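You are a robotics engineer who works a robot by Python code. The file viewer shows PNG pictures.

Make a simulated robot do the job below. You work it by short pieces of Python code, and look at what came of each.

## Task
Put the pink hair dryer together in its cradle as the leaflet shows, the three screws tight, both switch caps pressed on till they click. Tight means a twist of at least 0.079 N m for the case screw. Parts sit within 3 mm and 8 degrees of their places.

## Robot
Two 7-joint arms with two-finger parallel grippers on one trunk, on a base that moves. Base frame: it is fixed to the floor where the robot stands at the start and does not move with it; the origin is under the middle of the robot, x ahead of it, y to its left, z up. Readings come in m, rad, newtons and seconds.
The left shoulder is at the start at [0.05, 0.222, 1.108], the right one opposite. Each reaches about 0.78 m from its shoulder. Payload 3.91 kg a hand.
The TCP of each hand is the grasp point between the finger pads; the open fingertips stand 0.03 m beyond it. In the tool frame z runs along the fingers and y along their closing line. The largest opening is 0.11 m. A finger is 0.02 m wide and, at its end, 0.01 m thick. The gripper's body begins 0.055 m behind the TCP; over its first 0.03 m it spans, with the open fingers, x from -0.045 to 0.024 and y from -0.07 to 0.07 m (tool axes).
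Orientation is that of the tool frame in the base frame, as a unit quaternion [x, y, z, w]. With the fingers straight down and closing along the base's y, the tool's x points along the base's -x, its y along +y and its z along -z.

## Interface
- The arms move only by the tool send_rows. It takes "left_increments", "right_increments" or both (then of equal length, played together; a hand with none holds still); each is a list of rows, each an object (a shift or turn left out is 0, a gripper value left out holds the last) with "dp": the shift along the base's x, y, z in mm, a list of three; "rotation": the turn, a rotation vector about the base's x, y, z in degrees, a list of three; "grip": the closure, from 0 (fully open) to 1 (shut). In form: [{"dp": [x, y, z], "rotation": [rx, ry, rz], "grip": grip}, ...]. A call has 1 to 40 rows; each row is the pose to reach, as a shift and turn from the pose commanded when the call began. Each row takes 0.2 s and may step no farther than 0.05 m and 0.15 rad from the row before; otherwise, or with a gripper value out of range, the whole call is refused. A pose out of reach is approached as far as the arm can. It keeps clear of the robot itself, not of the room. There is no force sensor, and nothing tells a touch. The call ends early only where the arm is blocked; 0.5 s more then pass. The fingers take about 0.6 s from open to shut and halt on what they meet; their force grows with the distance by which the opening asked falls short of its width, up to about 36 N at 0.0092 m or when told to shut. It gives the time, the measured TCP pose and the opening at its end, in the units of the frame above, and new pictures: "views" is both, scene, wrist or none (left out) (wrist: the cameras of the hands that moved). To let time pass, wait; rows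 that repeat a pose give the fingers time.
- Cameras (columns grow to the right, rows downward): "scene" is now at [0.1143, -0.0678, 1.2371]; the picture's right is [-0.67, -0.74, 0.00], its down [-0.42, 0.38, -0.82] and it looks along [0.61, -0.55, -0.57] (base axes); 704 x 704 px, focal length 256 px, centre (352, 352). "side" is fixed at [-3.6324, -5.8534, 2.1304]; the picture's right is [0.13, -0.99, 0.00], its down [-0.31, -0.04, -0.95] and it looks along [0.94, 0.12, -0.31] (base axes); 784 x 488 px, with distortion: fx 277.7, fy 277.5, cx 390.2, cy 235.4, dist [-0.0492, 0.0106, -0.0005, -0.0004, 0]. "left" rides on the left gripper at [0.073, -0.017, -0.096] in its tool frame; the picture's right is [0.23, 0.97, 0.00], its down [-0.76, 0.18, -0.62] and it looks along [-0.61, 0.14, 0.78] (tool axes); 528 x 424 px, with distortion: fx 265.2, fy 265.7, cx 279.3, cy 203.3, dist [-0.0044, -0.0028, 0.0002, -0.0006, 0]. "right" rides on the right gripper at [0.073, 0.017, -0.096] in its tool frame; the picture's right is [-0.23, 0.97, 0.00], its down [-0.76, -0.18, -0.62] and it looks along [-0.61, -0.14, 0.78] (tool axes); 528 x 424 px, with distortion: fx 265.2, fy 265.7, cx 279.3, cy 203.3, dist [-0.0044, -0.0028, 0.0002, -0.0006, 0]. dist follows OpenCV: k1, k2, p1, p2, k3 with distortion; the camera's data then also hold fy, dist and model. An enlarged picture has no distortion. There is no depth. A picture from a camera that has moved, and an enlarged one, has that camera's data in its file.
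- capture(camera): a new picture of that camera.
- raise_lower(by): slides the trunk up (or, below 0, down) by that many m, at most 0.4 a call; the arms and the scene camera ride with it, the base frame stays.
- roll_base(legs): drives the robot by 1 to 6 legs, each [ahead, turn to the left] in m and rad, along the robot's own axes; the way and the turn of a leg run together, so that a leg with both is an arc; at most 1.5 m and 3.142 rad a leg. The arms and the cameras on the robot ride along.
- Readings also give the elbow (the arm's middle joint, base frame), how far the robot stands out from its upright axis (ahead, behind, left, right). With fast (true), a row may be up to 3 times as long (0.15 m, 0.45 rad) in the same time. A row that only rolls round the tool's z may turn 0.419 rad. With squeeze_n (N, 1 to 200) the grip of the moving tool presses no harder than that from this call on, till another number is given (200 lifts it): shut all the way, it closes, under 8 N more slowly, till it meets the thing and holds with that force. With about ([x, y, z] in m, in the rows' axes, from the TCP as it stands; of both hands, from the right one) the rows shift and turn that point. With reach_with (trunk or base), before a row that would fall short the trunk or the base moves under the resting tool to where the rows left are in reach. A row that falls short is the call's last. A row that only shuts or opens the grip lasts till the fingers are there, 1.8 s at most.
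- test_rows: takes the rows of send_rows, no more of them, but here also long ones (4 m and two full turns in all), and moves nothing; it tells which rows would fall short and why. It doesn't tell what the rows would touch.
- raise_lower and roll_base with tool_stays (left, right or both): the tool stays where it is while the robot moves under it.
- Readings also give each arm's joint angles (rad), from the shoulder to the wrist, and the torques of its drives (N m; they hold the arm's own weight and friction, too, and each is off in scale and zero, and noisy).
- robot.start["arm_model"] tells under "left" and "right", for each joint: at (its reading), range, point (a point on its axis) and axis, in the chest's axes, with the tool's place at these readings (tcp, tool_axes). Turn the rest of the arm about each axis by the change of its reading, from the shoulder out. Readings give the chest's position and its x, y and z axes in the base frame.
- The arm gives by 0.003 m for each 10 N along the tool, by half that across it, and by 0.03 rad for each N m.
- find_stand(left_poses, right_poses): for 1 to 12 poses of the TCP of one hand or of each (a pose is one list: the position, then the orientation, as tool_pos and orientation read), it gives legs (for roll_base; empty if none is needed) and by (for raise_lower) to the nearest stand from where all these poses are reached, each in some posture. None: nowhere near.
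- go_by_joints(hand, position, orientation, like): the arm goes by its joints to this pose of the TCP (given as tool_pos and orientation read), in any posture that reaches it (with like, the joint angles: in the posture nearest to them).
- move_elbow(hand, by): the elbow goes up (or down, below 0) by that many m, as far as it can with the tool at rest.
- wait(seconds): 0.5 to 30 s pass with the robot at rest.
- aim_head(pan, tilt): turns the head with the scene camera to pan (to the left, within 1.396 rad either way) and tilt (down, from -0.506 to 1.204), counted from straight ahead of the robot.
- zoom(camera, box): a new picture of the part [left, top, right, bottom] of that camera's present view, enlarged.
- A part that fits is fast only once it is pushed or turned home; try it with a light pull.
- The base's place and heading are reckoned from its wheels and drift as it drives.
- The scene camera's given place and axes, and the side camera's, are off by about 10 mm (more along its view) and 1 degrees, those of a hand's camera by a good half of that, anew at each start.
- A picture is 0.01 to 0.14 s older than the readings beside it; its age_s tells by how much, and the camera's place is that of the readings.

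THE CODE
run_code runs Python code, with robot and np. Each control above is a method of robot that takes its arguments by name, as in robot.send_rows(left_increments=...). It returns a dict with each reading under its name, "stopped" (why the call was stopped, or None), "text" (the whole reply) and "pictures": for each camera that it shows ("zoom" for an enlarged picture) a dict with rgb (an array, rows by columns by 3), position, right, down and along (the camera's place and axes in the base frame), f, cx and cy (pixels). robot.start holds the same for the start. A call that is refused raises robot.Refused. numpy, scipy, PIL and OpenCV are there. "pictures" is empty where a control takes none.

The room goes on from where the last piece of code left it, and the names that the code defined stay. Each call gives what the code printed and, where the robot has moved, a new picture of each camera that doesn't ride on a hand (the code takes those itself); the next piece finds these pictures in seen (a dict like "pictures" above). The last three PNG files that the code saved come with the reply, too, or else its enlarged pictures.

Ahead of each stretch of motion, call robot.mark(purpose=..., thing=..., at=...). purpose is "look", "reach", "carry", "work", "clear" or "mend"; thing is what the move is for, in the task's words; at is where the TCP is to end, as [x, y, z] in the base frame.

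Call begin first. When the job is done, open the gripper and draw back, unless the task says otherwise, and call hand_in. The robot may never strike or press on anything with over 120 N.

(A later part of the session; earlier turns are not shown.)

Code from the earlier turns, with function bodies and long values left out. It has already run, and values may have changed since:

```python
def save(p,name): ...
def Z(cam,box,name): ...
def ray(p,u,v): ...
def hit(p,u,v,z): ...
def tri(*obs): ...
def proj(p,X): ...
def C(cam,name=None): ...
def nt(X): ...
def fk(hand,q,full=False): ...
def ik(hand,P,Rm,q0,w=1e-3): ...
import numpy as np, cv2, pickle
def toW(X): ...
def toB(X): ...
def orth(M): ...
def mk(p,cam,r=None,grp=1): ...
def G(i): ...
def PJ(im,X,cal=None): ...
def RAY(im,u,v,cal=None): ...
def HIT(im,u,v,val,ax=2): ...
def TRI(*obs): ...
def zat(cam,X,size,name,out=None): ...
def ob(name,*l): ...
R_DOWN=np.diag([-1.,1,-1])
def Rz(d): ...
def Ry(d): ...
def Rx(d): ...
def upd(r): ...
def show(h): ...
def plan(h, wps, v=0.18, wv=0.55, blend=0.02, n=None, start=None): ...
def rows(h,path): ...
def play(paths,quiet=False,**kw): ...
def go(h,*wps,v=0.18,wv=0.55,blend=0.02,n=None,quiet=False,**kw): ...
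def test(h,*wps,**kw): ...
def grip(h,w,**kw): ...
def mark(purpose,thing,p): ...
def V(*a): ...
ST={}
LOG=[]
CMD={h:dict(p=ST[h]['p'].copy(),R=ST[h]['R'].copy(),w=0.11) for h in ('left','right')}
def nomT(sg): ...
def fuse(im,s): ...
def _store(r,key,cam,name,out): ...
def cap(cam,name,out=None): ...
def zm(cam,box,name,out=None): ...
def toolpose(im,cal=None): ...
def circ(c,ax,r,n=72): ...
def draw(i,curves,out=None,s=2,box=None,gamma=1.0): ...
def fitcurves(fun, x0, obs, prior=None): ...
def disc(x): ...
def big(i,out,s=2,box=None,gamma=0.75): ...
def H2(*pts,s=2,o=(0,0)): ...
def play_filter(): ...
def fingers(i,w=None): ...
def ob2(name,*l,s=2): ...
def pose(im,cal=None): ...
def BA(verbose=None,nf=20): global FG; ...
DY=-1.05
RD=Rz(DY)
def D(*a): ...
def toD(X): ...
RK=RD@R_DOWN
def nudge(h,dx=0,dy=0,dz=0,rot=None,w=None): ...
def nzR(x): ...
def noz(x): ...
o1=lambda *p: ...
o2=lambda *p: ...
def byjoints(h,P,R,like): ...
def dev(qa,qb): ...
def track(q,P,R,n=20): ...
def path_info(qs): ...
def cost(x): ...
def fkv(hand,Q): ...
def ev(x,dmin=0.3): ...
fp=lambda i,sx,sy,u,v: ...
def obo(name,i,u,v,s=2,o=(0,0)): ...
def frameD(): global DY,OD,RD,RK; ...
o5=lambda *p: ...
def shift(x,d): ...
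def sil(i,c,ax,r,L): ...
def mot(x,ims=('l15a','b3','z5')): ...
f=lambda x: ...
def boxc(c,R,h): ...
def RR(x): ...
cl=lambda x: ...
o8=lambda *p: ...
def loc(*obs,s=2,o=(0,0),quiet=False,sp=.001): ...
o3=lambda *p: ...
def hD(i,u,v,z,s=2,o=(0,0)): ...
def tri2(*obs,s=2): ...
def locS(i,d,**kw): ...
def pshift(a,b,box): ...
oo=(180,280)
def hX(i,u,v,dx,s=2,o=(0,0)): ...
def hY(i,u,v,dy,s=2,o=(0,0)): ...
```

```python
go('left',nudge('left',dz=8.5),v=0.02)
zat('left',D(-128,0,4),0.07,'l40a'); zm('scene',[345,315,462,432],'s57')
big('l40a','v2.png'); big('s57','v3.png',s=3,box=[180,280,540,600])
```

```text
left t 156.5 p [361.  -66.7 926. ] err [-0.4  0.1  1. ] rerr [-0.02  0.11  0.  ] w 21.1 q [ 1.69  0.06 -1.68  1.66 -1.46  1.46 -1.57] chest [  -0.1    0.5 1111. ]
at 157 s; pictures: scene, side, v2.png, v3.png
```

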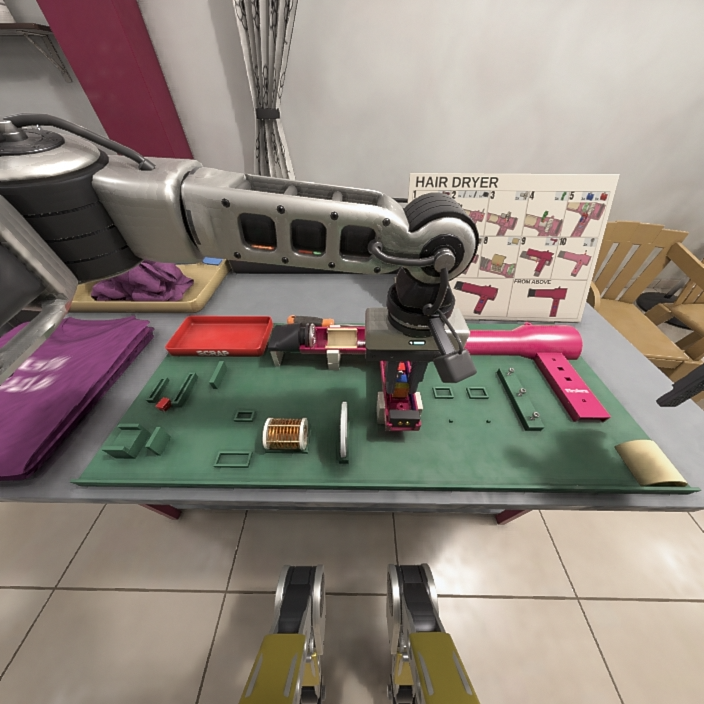

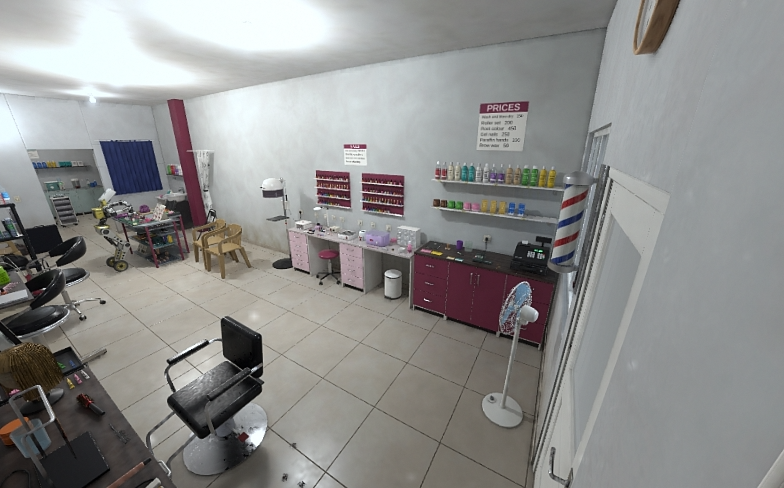

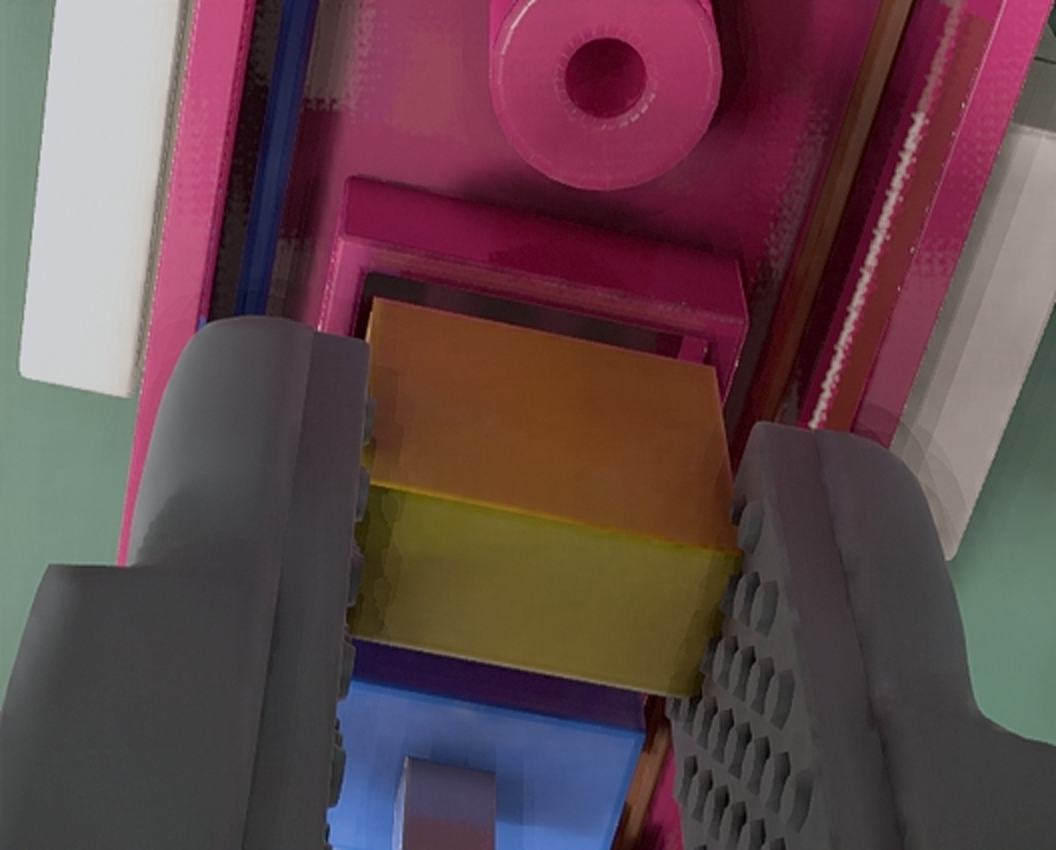

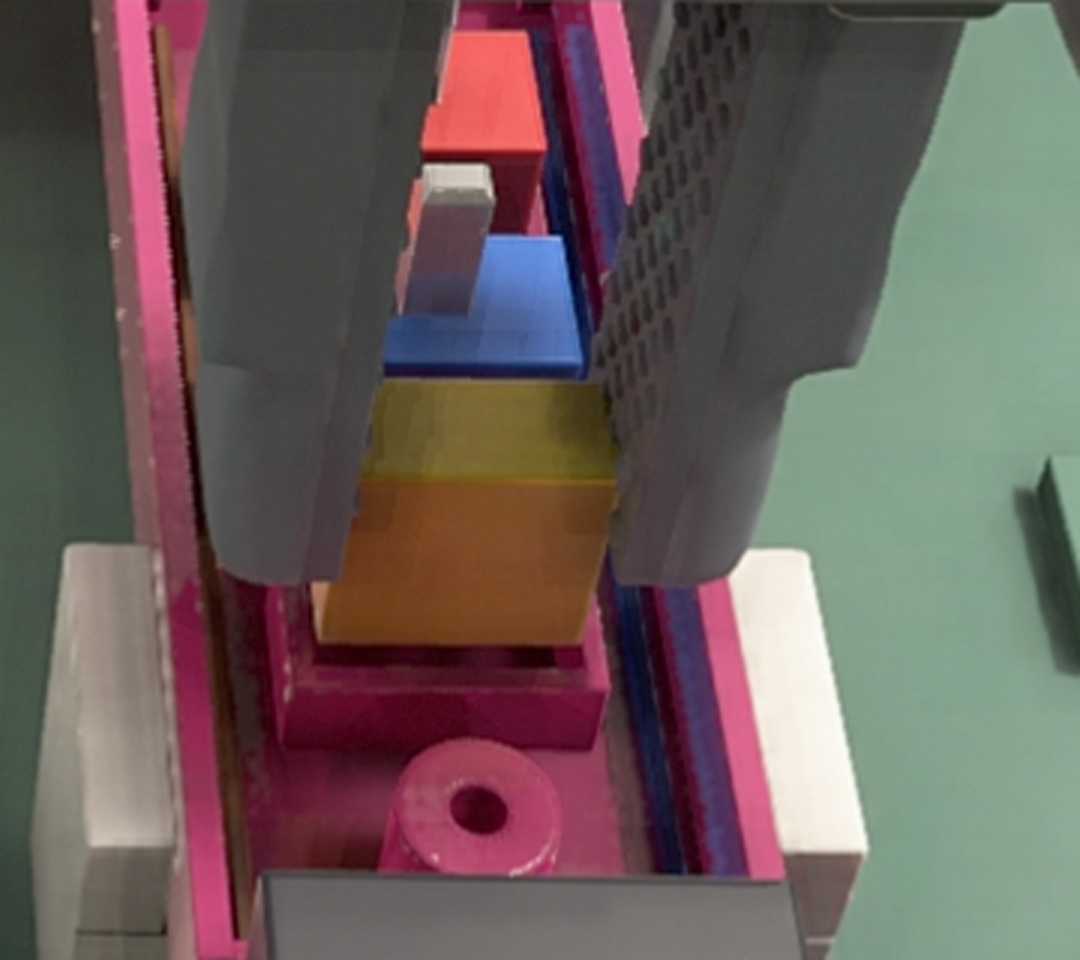

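```python
locS('l40a',dict(boss2=(605,77),yo_nr=(340,232),yo_nl=(747,318),yi_nr=(366,270),yi_nl=(708,339)))
oo=(180,280)
locS('s57',dict(boss2=(478,809),yo_nl=(290,684),yo_nr=(609,688),yi_nl=(316,666),yi_nr=(582,669)),s=3,o=oo)
x=fitcurves(cl,np.r_[D(-126,0,22)*1e3,DY,0,0,5,11,23.8],[('l40a',6,H2((374,296))),('l40a',7,H2((714,367))),('l40a',3,H2((738,554))),('l40a',8,H2((380,485),(560,520),(380,643),(660,692))),('l40a',0,H2((695,697))),
 ('s57',7,o3((319,643))),('s57',6,o3((583,644))),('s57',2,o3((616,481))),('s57',8,o3((420,380),(590,381),(400,478)))],prior=[5,5,5,2,1,1,.2,.2,.3])
cs=cl(x); b=toD(np.mean(cs[4:8],0)); print('bottom',b.round(2))
ex,ey=-125.95-b[0],-b[1]
assert max(abs(ex),abs(ey))<0.8
go('left',nudge('left',dx=ex,dy=ey,dz=-1.5),nudge('left',dx=ex,dy=ey,dz=-8),v=0.008,blend=0.0005); print(ST['left']['tq'])
assert (ST['left']['p']-CMD['left']['p'])[2]<0.0022
go('left',nudge('left',dz=-11),v=0.012); print(ST['left']['tq'])
zm('scene',[345,315,462,432],'s58')
go('left',nudge('left',dz=10.6),v=0.012); print(ST['left']['tq'])
zm('scene',[345,315,462,432],'s59')
print('cap',pshift('s58','s59',[305,440,372,490]),'shell',pshift('s58','s59',[290,520,390,580]),'vs first press',pshift('s55','s58',[305,440,372,490]))
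big('s58','v2.png',s=3,box=[180,280,540,600]);big('s59','v3.png',s=3,box=[180,280,540,600])
```

```text
adj [ 0.   -0.01 -0.  ] [ 0.82 -0.05  0.93] res [-0.3  0.1 -0.6  0.   0.7  0.1  0.2 -0.3 -0.   0.3]
tool in D [-126.07    0.45   44.96] cmd [-126.8     0.47   43.6 ]
adj [-0. -0.  0.] [ 0.44 -0.02  0.34] res [ 0.1 -0.1  0.3  0.5  0.4  0.1 -0.4 -0.2 -0.3 -0.4]
res [-0.1  0.4 -1.  -0.9  1.1  0.1  0.1 -0.2  1.1  0.1 -0.6  0.5 -0.9 -0.1 -1.9 -0.   1.6 -0.9 -0.5 -0.6  0.2  0.   0.1  0.   0.2  0.1  0.   0.1  0.2 -1. ]
sd [0.32 0.13 0.5  0.37 0.41 0.45 0.06 0.08 0.3 ]
bottom [-125.82    0.44   -1.4 ]
left t 158.3 p [361.7 -67.6 916.2] err [ 0.5 -0.3 -0.8] rerr [0. 0. 0.] w 21.1 q [ 1.68  0.05 -1.69  1.66 -1.47  1.44 -1.57] chest [  -0.     0.6 1111. ]
[10.91  0.3   5.59 -0.4  -0.05 -0.28 -0.03]
left t 159.8 p [361.9 -67.2 912.8] err [0.7 0.1 6.8] rerr [-0.09 -0.13  0.  ] w 21.1 q [ 1.67  0.05 -1.7   1.65 -1.48  1.44 -1.57] chest [  -0.5    0.7 1111.3]
[ 6.79 -0.89  1.5  -0.57 -0.11 -0.45 -0.07]
left t 161.5 p [361.2 -67.5 916.4] err [-0.  -0.2 -0.2] rerr [-0.02  0.11  0.  ] w 21.1 q [ 1.68  0.05 -1.69  1.66 -1.48  1.44 -1.57] chest [   0.9    1.3 1111.6]
[11.59  1.    5.72 -0.55  0.06 -0.01 -0.07]
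cap (array([ 1.76, -7.19], dtype=float32), 0.964) shell (array([-0.5 ,  0.59], dtype=float32), 0.984) vs first press (array([2.79, 0.07], dtype=float32), 0.997)
at 162 s; pictures: scene, side, v2.png, v3.png
```

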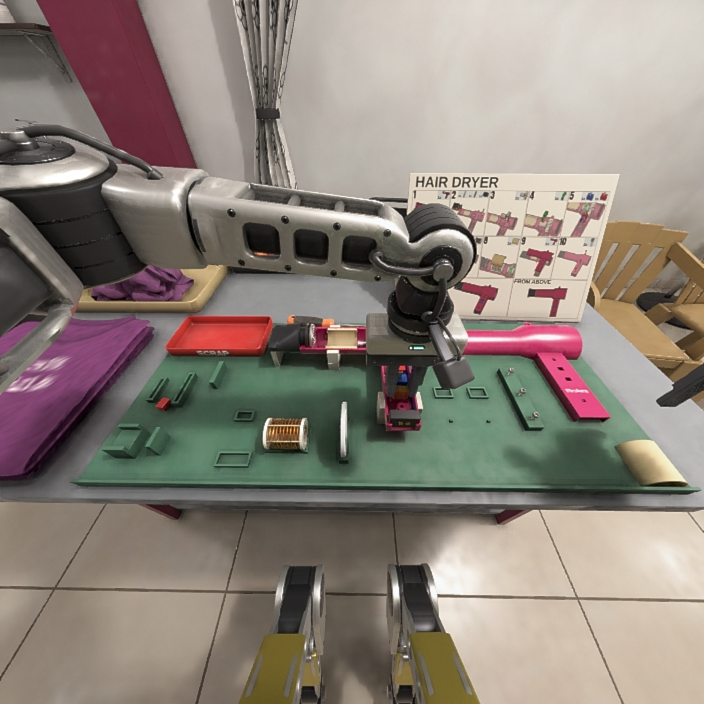

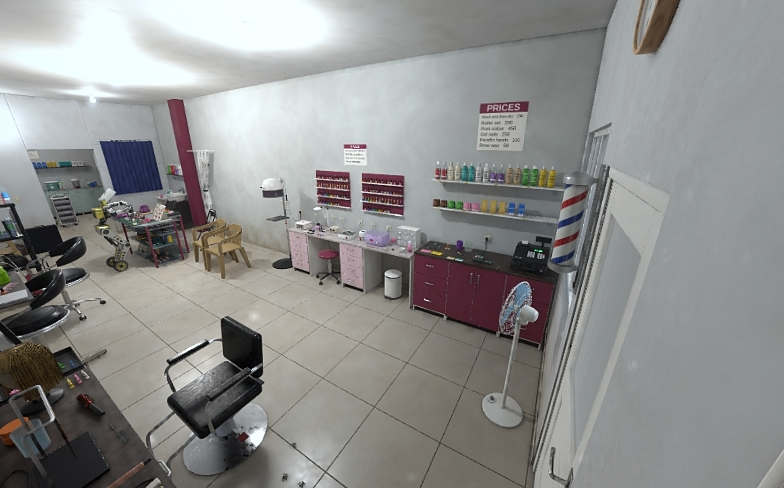

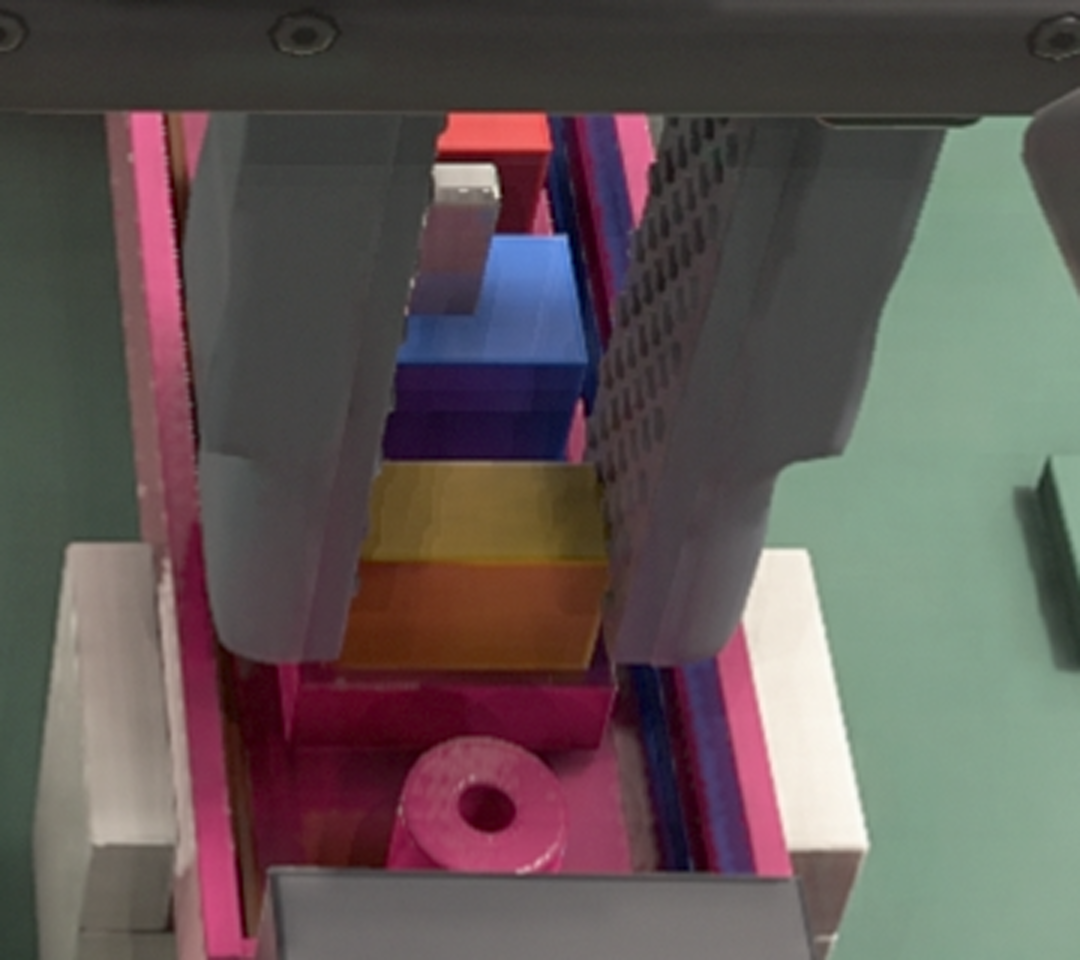

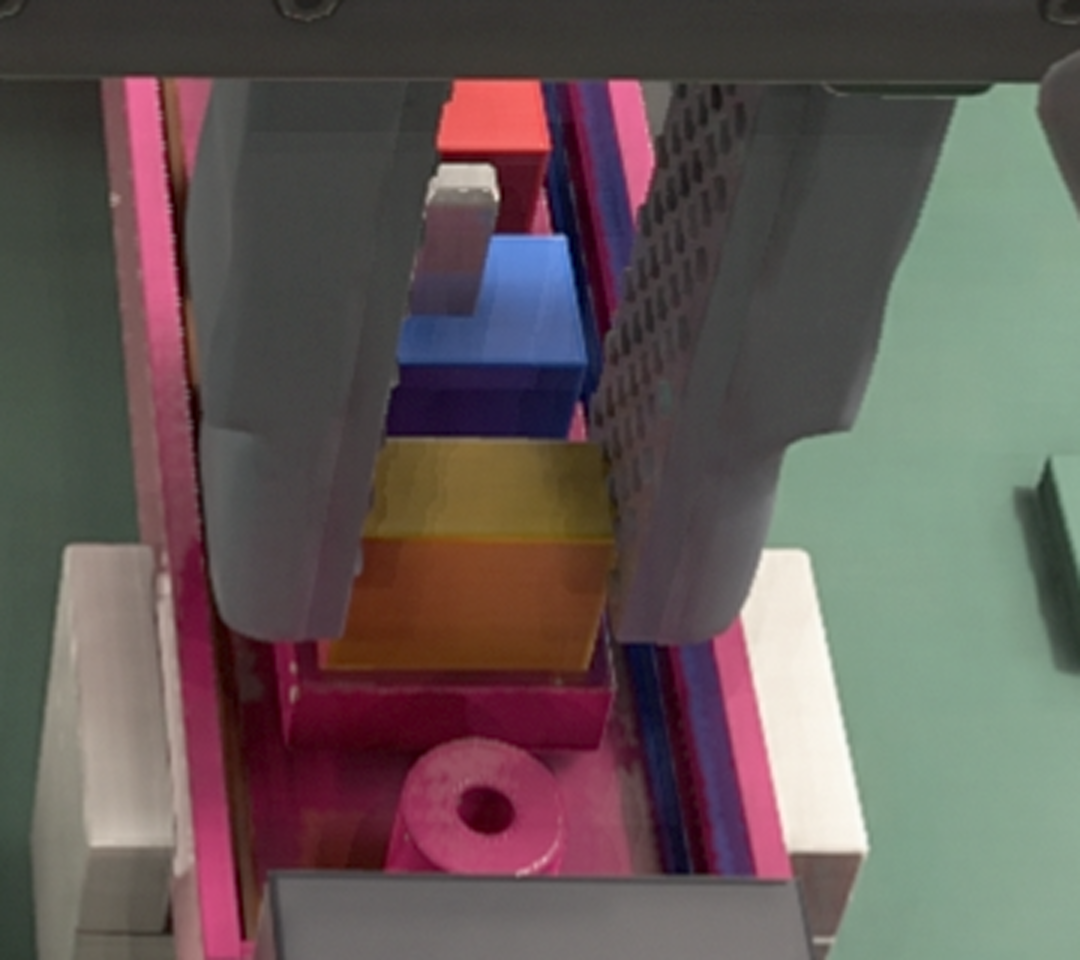

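```python
mark('carry','yellow capacitor',CMD['left']['p']+V(0,0,-3.8))
go('left',nudge('left',dz=-3.8),v=0.012)
mark('clear','yellow capacitor',D(-126,0,80))
grip('left',0.030)
cap('left','L41'); big('L41','v1.png'); big('l30b','v2.png')
zat('scene',V(300,10,865),0.10,'s60'); big('s60','v3.png',gamma=1.5)
```

```text
left t 162.6 p [361.5 -67.  914.8] err [0.3 0.2 2. ] rerr [-0.02  0.11  0.  ] w 21.1 q [ 1.67  0.05 -1.7   1.66 -1.48  1.44 -1.57] chest [   0.9    1.3 1111.6]
left t 163.2 p [362.  -66.3 912.6] err [ 0.8  1.  -0.2] rerr [0. 0. 0.] w 30.0 q [ 1.67  0.05 -1.7   1.66 -1.48  1.44 -1.57] chest [   0.9    1.3 1111.5]
at 163 s; pictures: scene, side, v1.png, v2.png, v3.png
```

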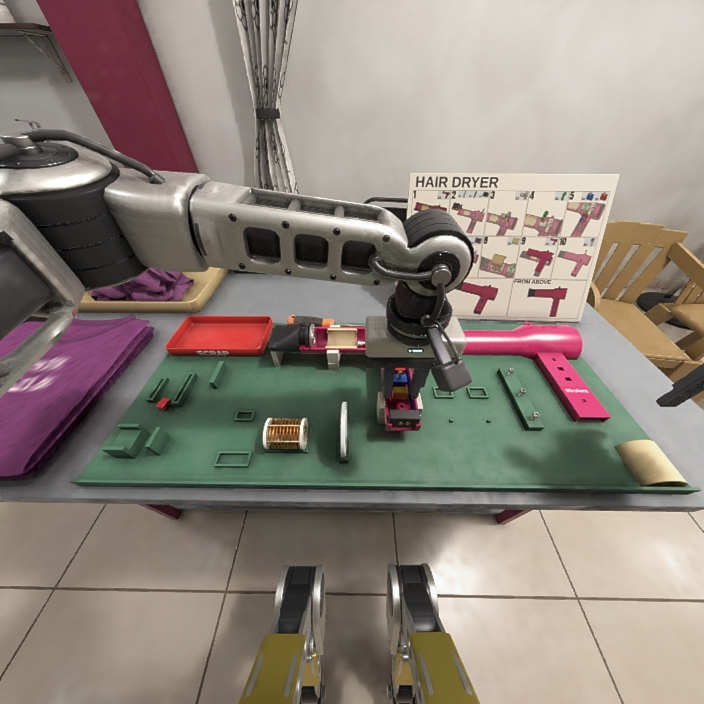

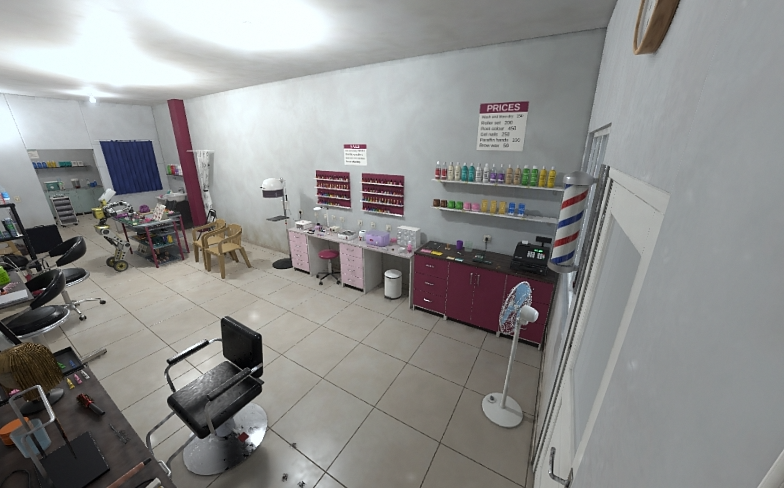

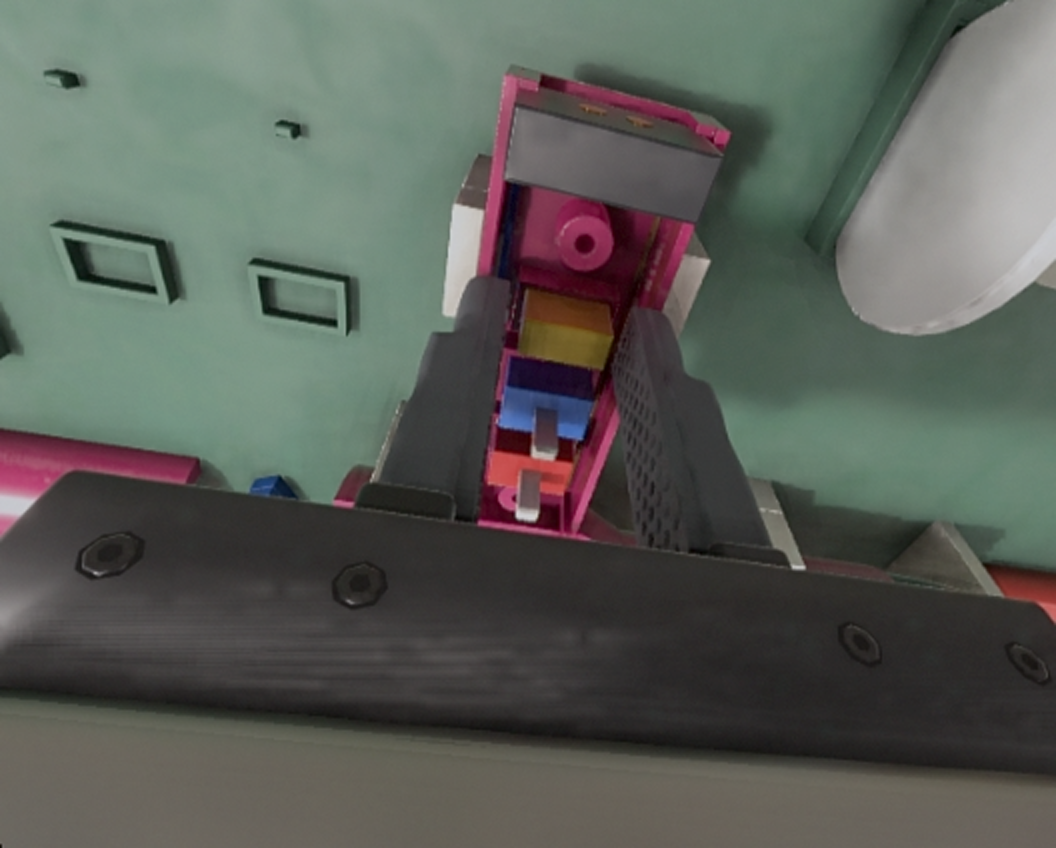

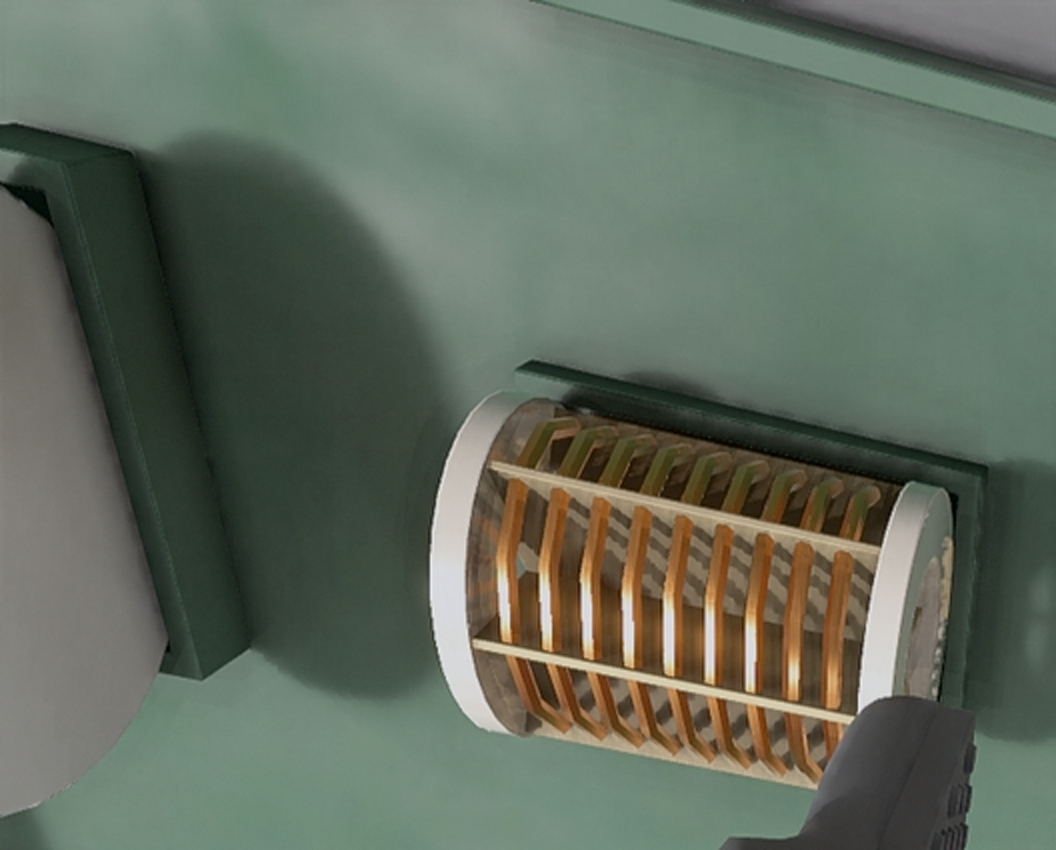

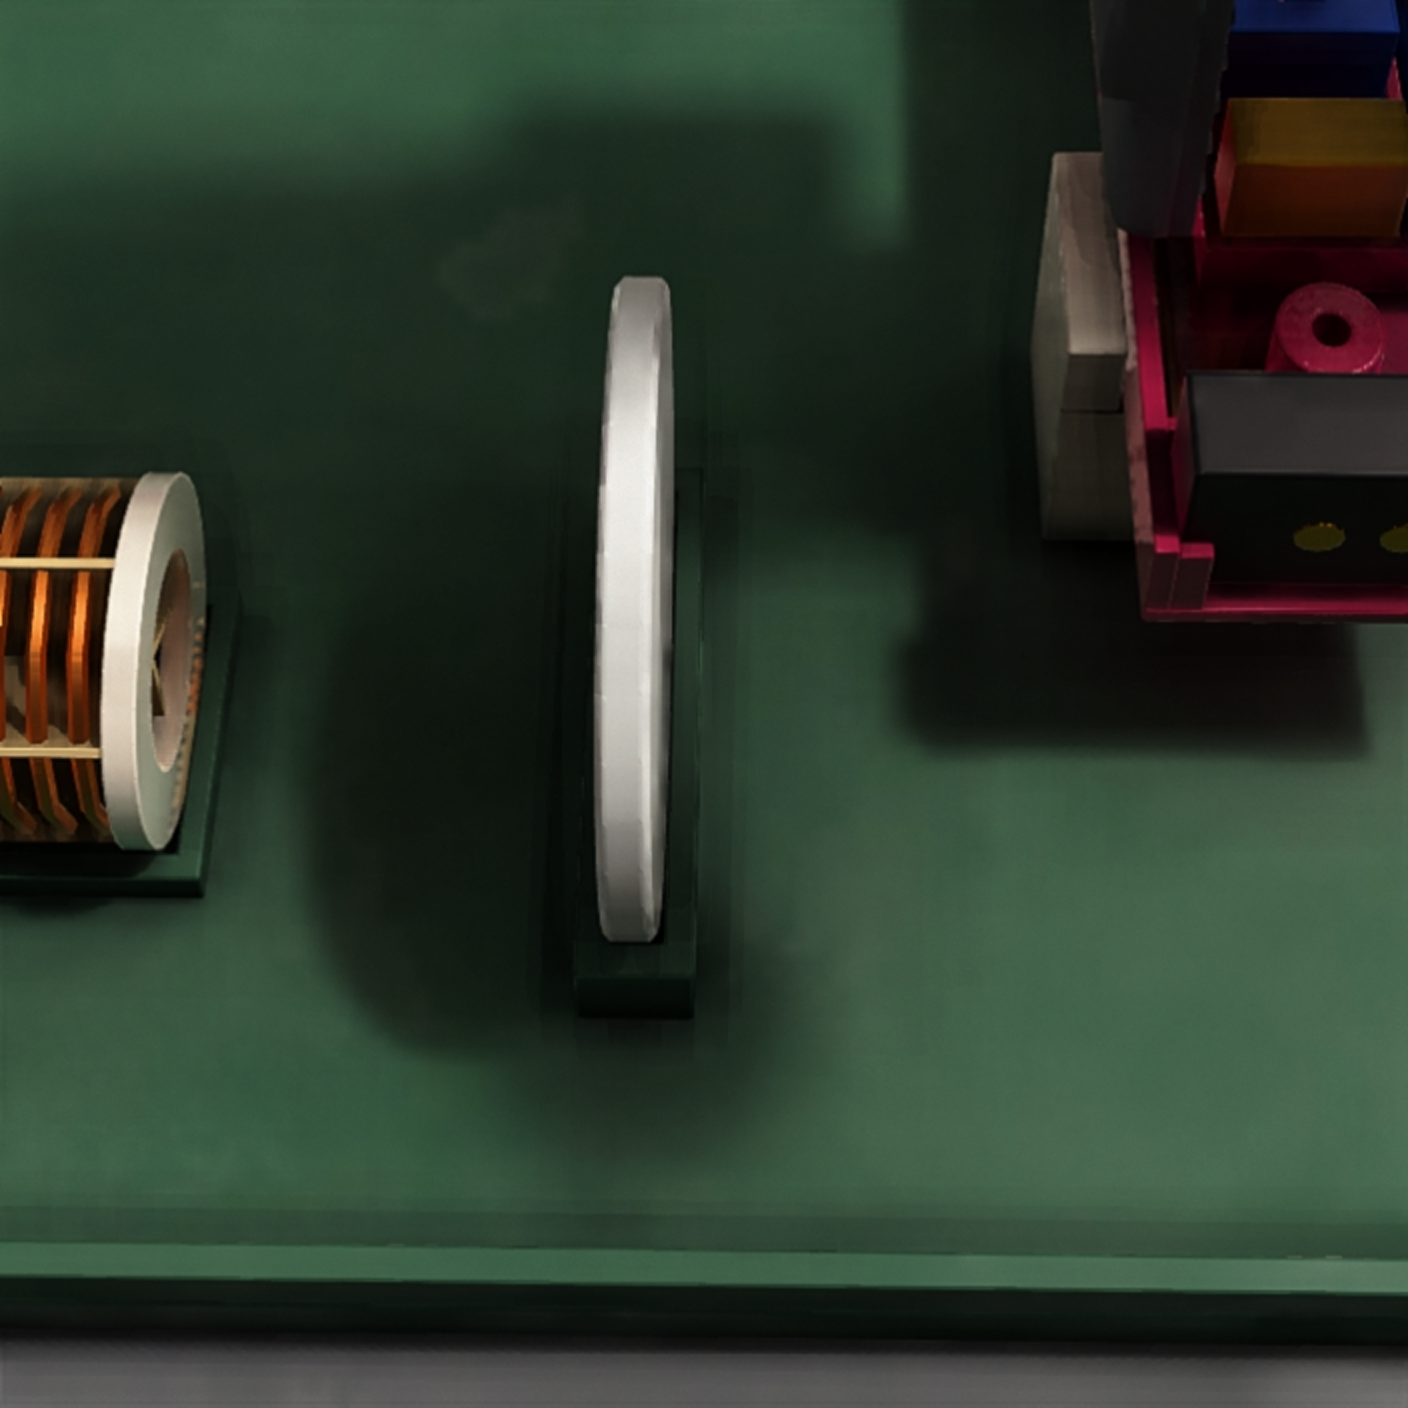

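```python
def disc2(x):  # faces (chamfered) and rim circles
    c=V(*x[:3]);ax=Rz(x[5])@Rx(x[6])@np.array([0,1.,0]);t=x[4]/2e3;r=x[3]/1e3;ch=.001
    return [circ(c-ax*t,ax,r-ch),circ(c+ax*t,ax,r-ch),circ(c-ax*(t-ch),ax,r),circ(c+ax*(t-ch),ax,r),circ(c,ax,r)]
xf=fitcurves(disc2,[297,8,870,37,6,-1,0],[('s60',1,H2((605,380),(597,520),(594,700),(597,880))),('s60',0,H2((674,400),(674,560),(670,750),(662,900))),('s60',4,H2((641,276),(630,942))),
  ('L41',2,H2((837,255),(845,295))),('L41',3,H2((915,333),(1000,305))),('l30b',3,H2((60,790),(120,730),(160,660)))],prior=[20,20,3,1,1,3,3])
print(xf.round(2))
draw('s60',disc2(xf)[:4],'v1.png',box=[250,100,420,520],s=3,gamma=1.3)
def heat(x):
    c=V(*x[:3]);ax=Rz(x[5])@Rx(x[6])@np.array([0,1.,0]);L=x[4]/2e3;r=x[3]/1e3;t=x[7]/1e3
    return [circ(c-ax*L,ax,r),circ(c-ax*(L-t),ax,r),circ(c+ax*(L-t),ax,r),circ(c+ax*L,ax,r)]
xh=fitcurves(heat,[305,90,856,23,58,-1,0,5],[('s51',0,H2((515,453),(537,520),(533,640),(505,810),(480,560),(467,700))),('s51',1,H2((470,460),(445,545),(431,660),(436,790))),('s51',2,H2((50,540),(25,680),(33,790))),('s51',3,H2((60,455),(10,545))),
  ('l30b',0,H2((495,395),(448,460),(431,570),(440,670),(475,725))),('l30b',1,H2((490,455),(468,560),(474,645))),('l30b',2,H2((880,540),(862,660))),('l30b',3,H2((915,540),(897,660),(948,500))),
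  ('L35',3,H2((360,20),(347,100),(355,170),(395,40),(393,140))),('L35',2,H2((333,20),(325,100),(335,175))),('L35',0,H2((35,20),(55,85),(90,130)))],prior=[20,20,5,3,5,3,1,2])
print(xh.round(2))
draw('s51',heat(xh),'v2.png',box=[0,200,300,460],s=3,gamma=1.3); draw('l30b',heat(xh),'v3.png',s=2)
```

```text
res [-0.8  0.5  0.4 -0.3  0.   0.3 -0.3 -0.7  0.6  0.6 -0.  -0.2 -0.6 -0.4 -0.7  1.  -0.4  0.7  0.5  0.1  0.7  1.   0.1  0.2]
sd [0.59 0.08 0.43 0.52 0.28 0.21 0.31]
[310.28  17.76 870.39  37.66   6.95  -0.76   0.54]
res [ 0.3  0.7 -1.5 -0.3 -1.4  0.   0.  -0.7  0.3  0.7 -1.3  0.9  2.9 -1.1  0.   0.5 -0.   0.1 -2.2 -1.9  0.1 -0.2  0.8 -1.   0.8 -1.4  0.9 -0.1  1.5 -0.6  0.7
  2.2  0.9  0.2 -0.3 -0.5  1.6  0.3  0.1  0.4  0.6 -0.3 -0.5 -0.6 -0.1 -0.1 -0.4]
sd [0.15 0.08 0.25 0.18 0.17 0.25 0.25 0.11]
[312.62 102.7  854.34  21.59  54.85  -1.26  -0.12   4.18]
at 163 s; pictures: v1.png, v2.png, v3.png
```

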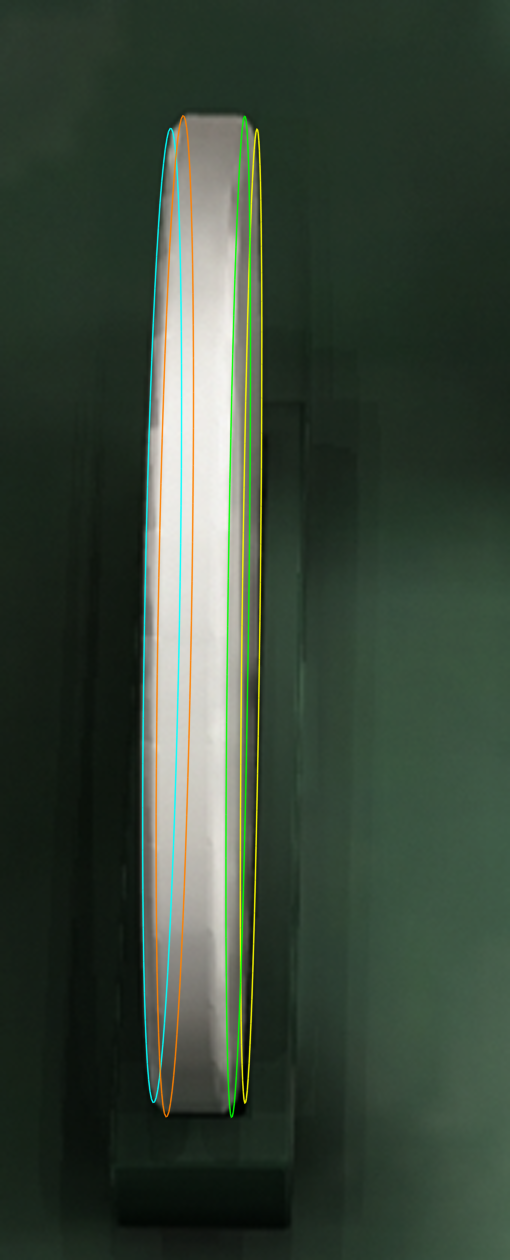

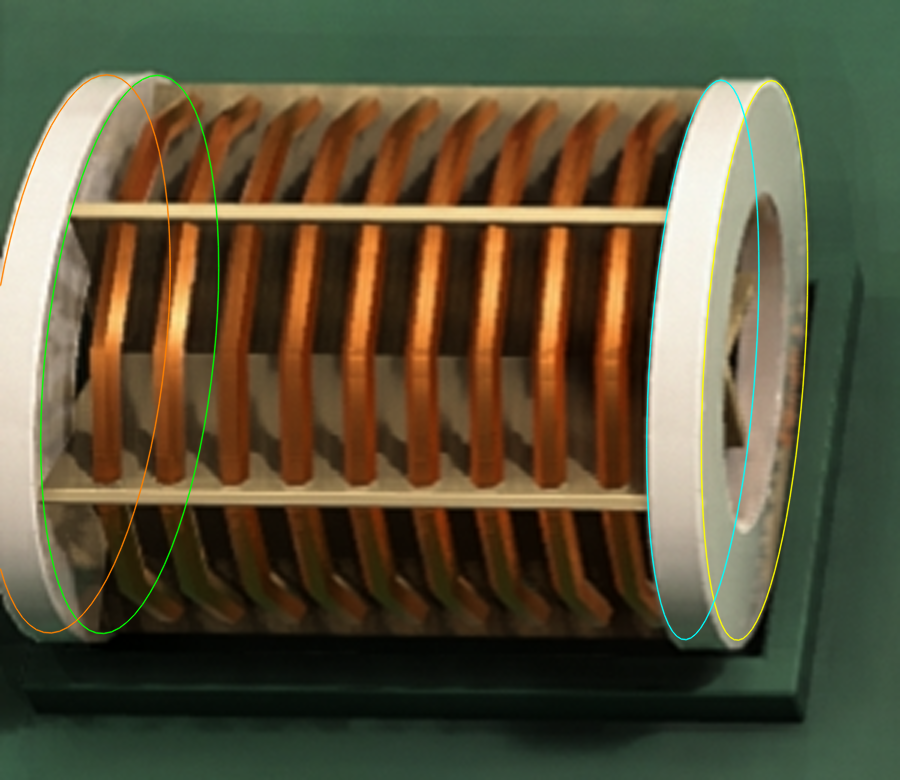

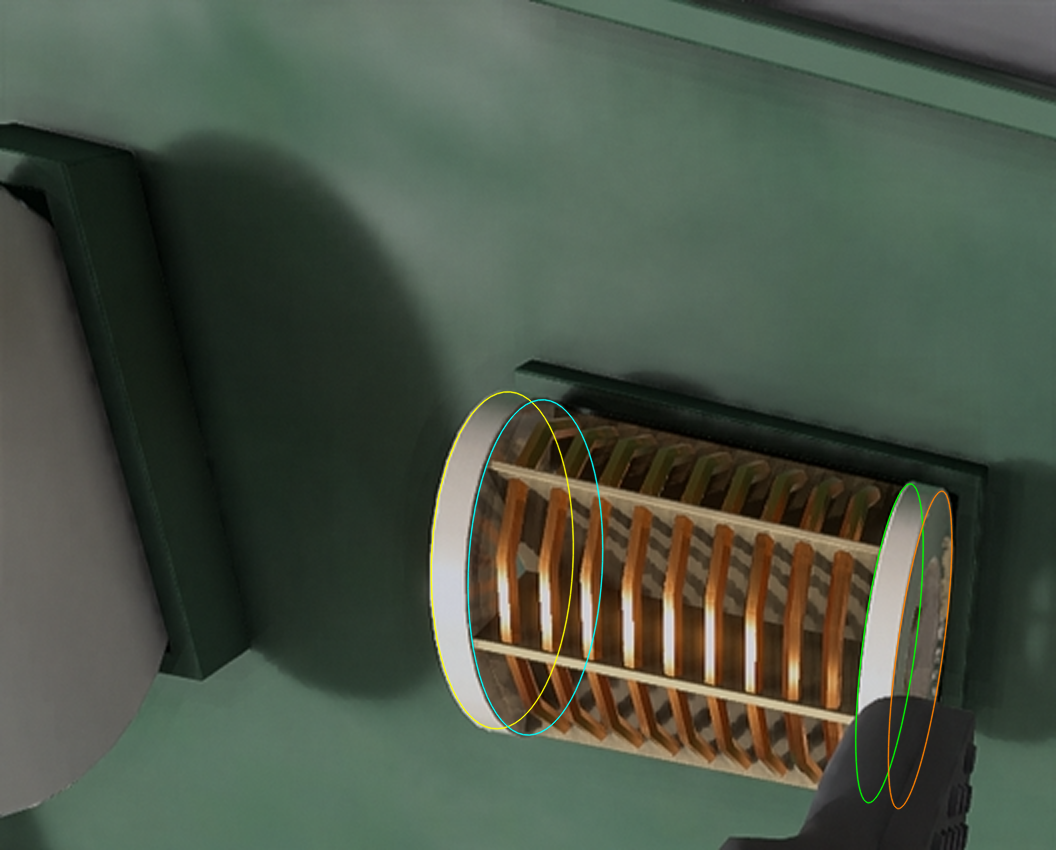

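```python
Rf=Rz(-0.9)@R_DOWN
P=V(310,18.2,921)
mark('reach','white filter',P)
go('left',(V(361.3,-67.2,945),RK,0.030),(V(335,-25,966),Rf,0.026),(V(310,18.2,958),Rf,0.024),(P,Rf,0.022),v=0.15)
zat('left',V(310,18,890),0.11,'l42a'); big('l42a','v1.png',gamma=1.0)
print(toolpose('l42a')[0]*1e3)
zm('scene',[345,295,462,412],'s61'); big('s61','v2.png')
```

```text
left t 165.1 p [309.4  17.7 922.3] err [-0.6 -0.5  1.3] rerr [-0.09 -0.13  0.05] w 23.2 q [ 1.72  0.34 -1.7   2.08 -1.49  1.43 -1.43] chest [   0.1    0.4 1110.2]
[309.2956  18.3485 922.2487]
at 165 s; pictures: scene, side, v1.png, v2.png
```

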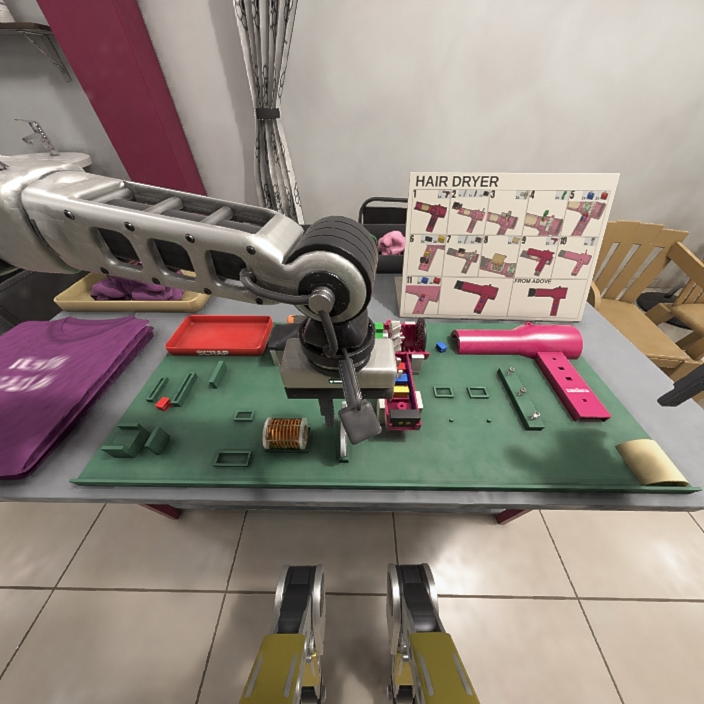

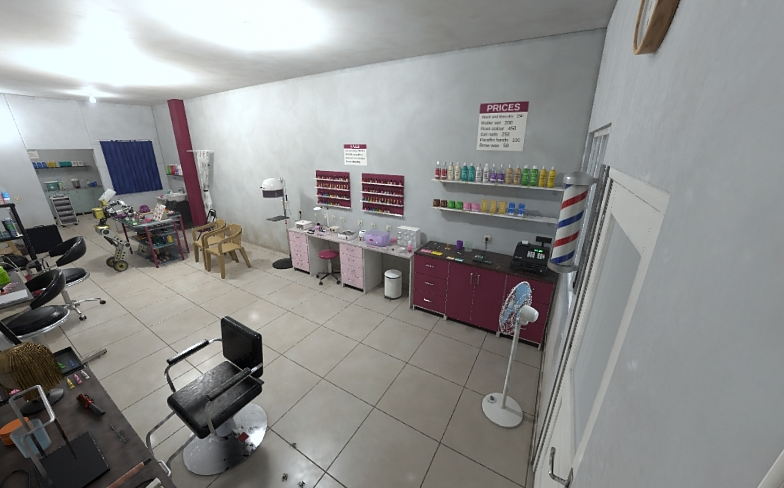

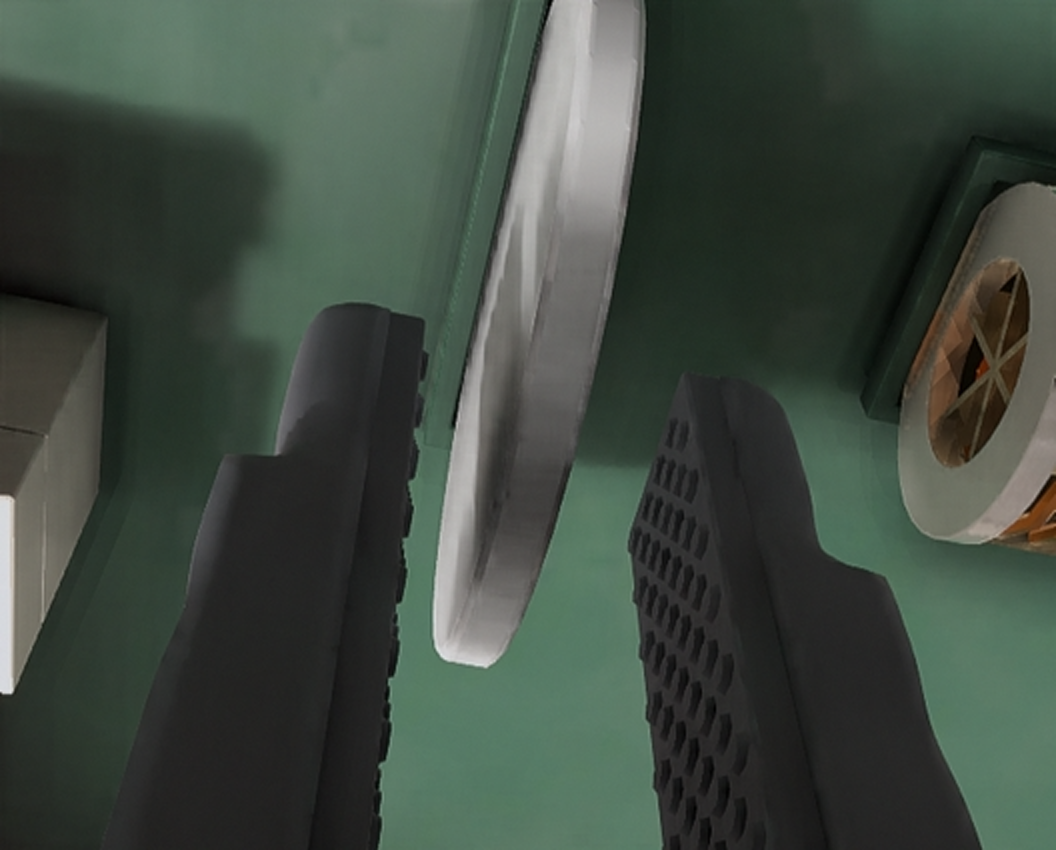

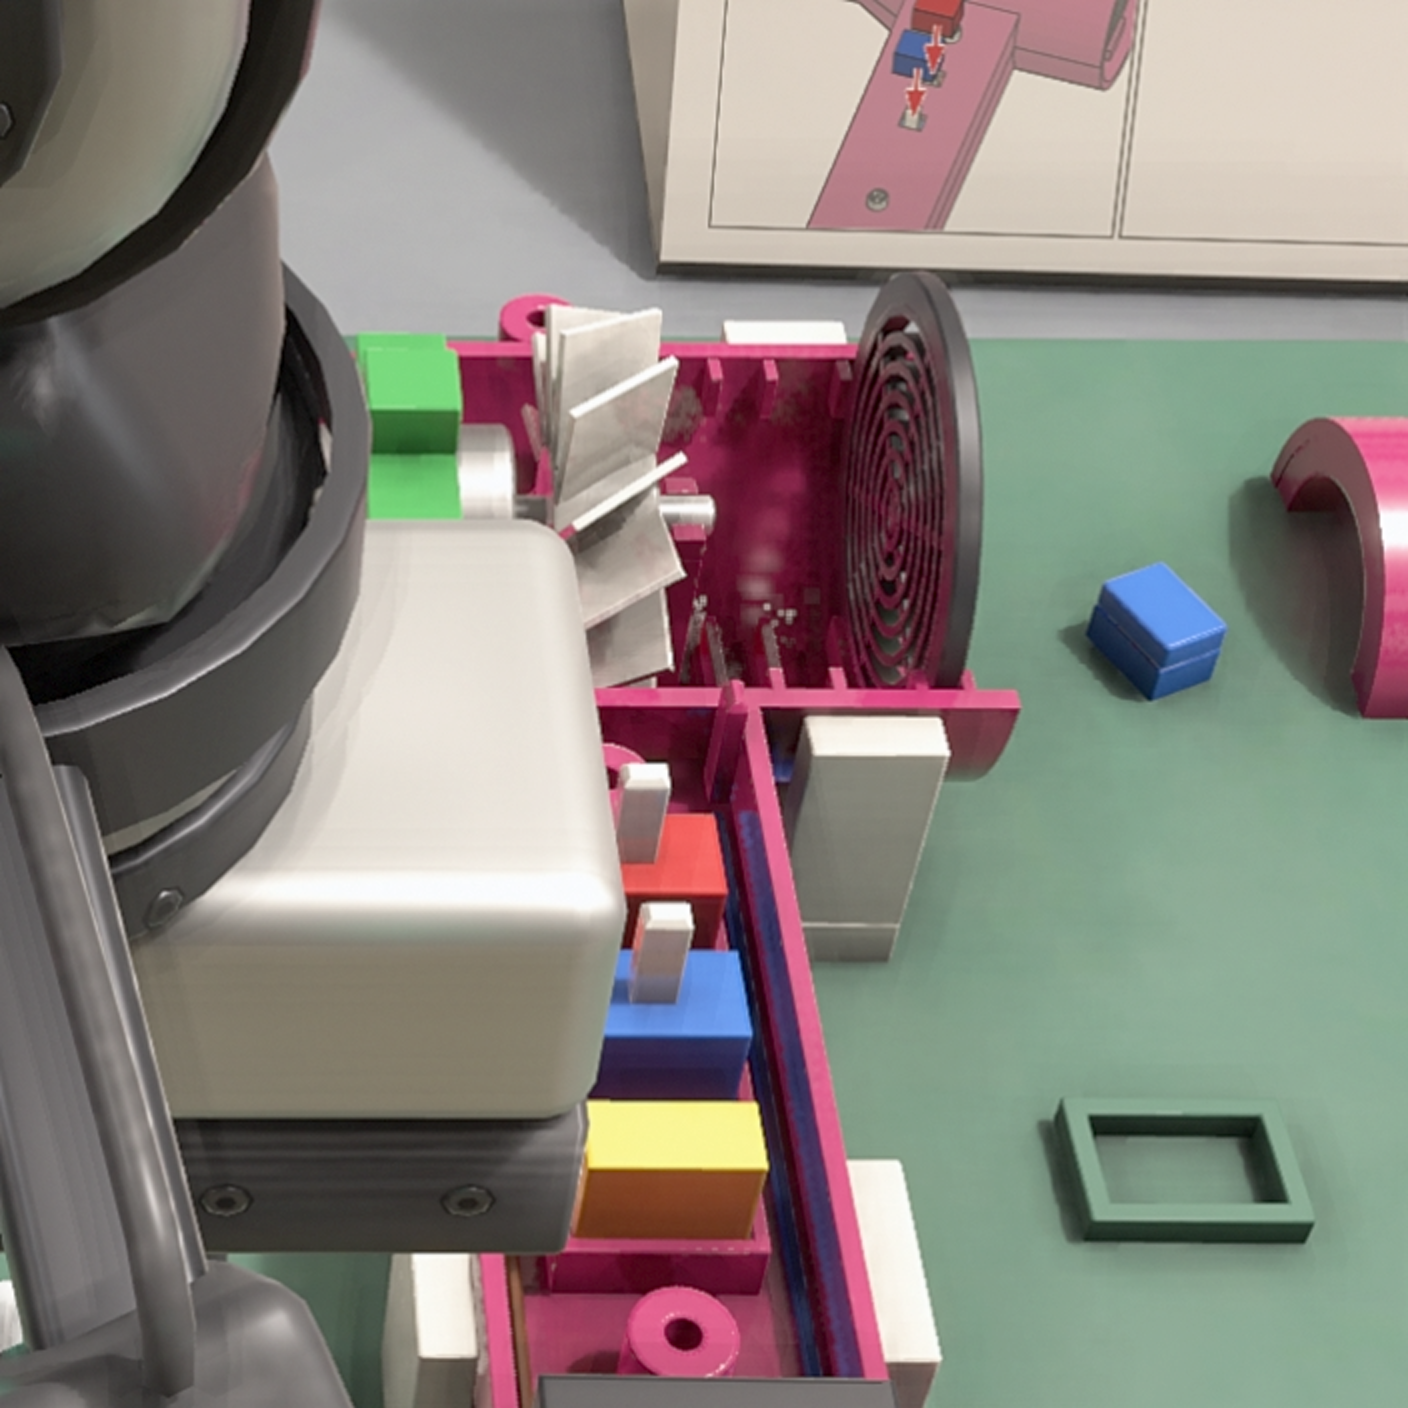

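```python
grip('left',0.0,squeeze_n=18)
zat('left',V(310,18,890),0.11,'l42b')
mark('carry','white filter',D(0,-31.85,51.8))
go('left',(V(310,18.2,950),Rf),(V(350,0,1020),RK),(D(-20,-31,142),RK),(D(-1,-31.6,125),RK),(D(-1,-31.6,82),RK),v=0.2)
zat('left',D(-10,-32,15),0.12,'l43a'); zm('scene',[345,280,462,397],'s62')
big('l42b','v1.png',gamma=1); big('l43a','v2.png',gamma=.85); big('s62','v3.png',s=3,box=[220,100,580,500],gamma=.85)
```

```text
left t 166.3 p [309.4  17.5 922.2] err [-0.6 -0.7  1.2] rerr [-0.09 -0.13 -0.06] w 5.3 q [ 1.72  0.34 -1.7   2.08 -1.49  1.43 -1.43] chest [   0.1    0.3 1110.2]
left t 169.0 p [ 487.6 -102.1  963.1] err [ 1.2 -0.5 -0.3] rerr [ 0.02 -0.11  0.  ] w 5.3 q [ 1.72 -0.2  -1.65  0.89 -1.39  1.58 -2.08] chest [  -0.7    0.6 1106.4]
at 169 s; pictures: scene, side, v1.png, v2.png, v3.png
```

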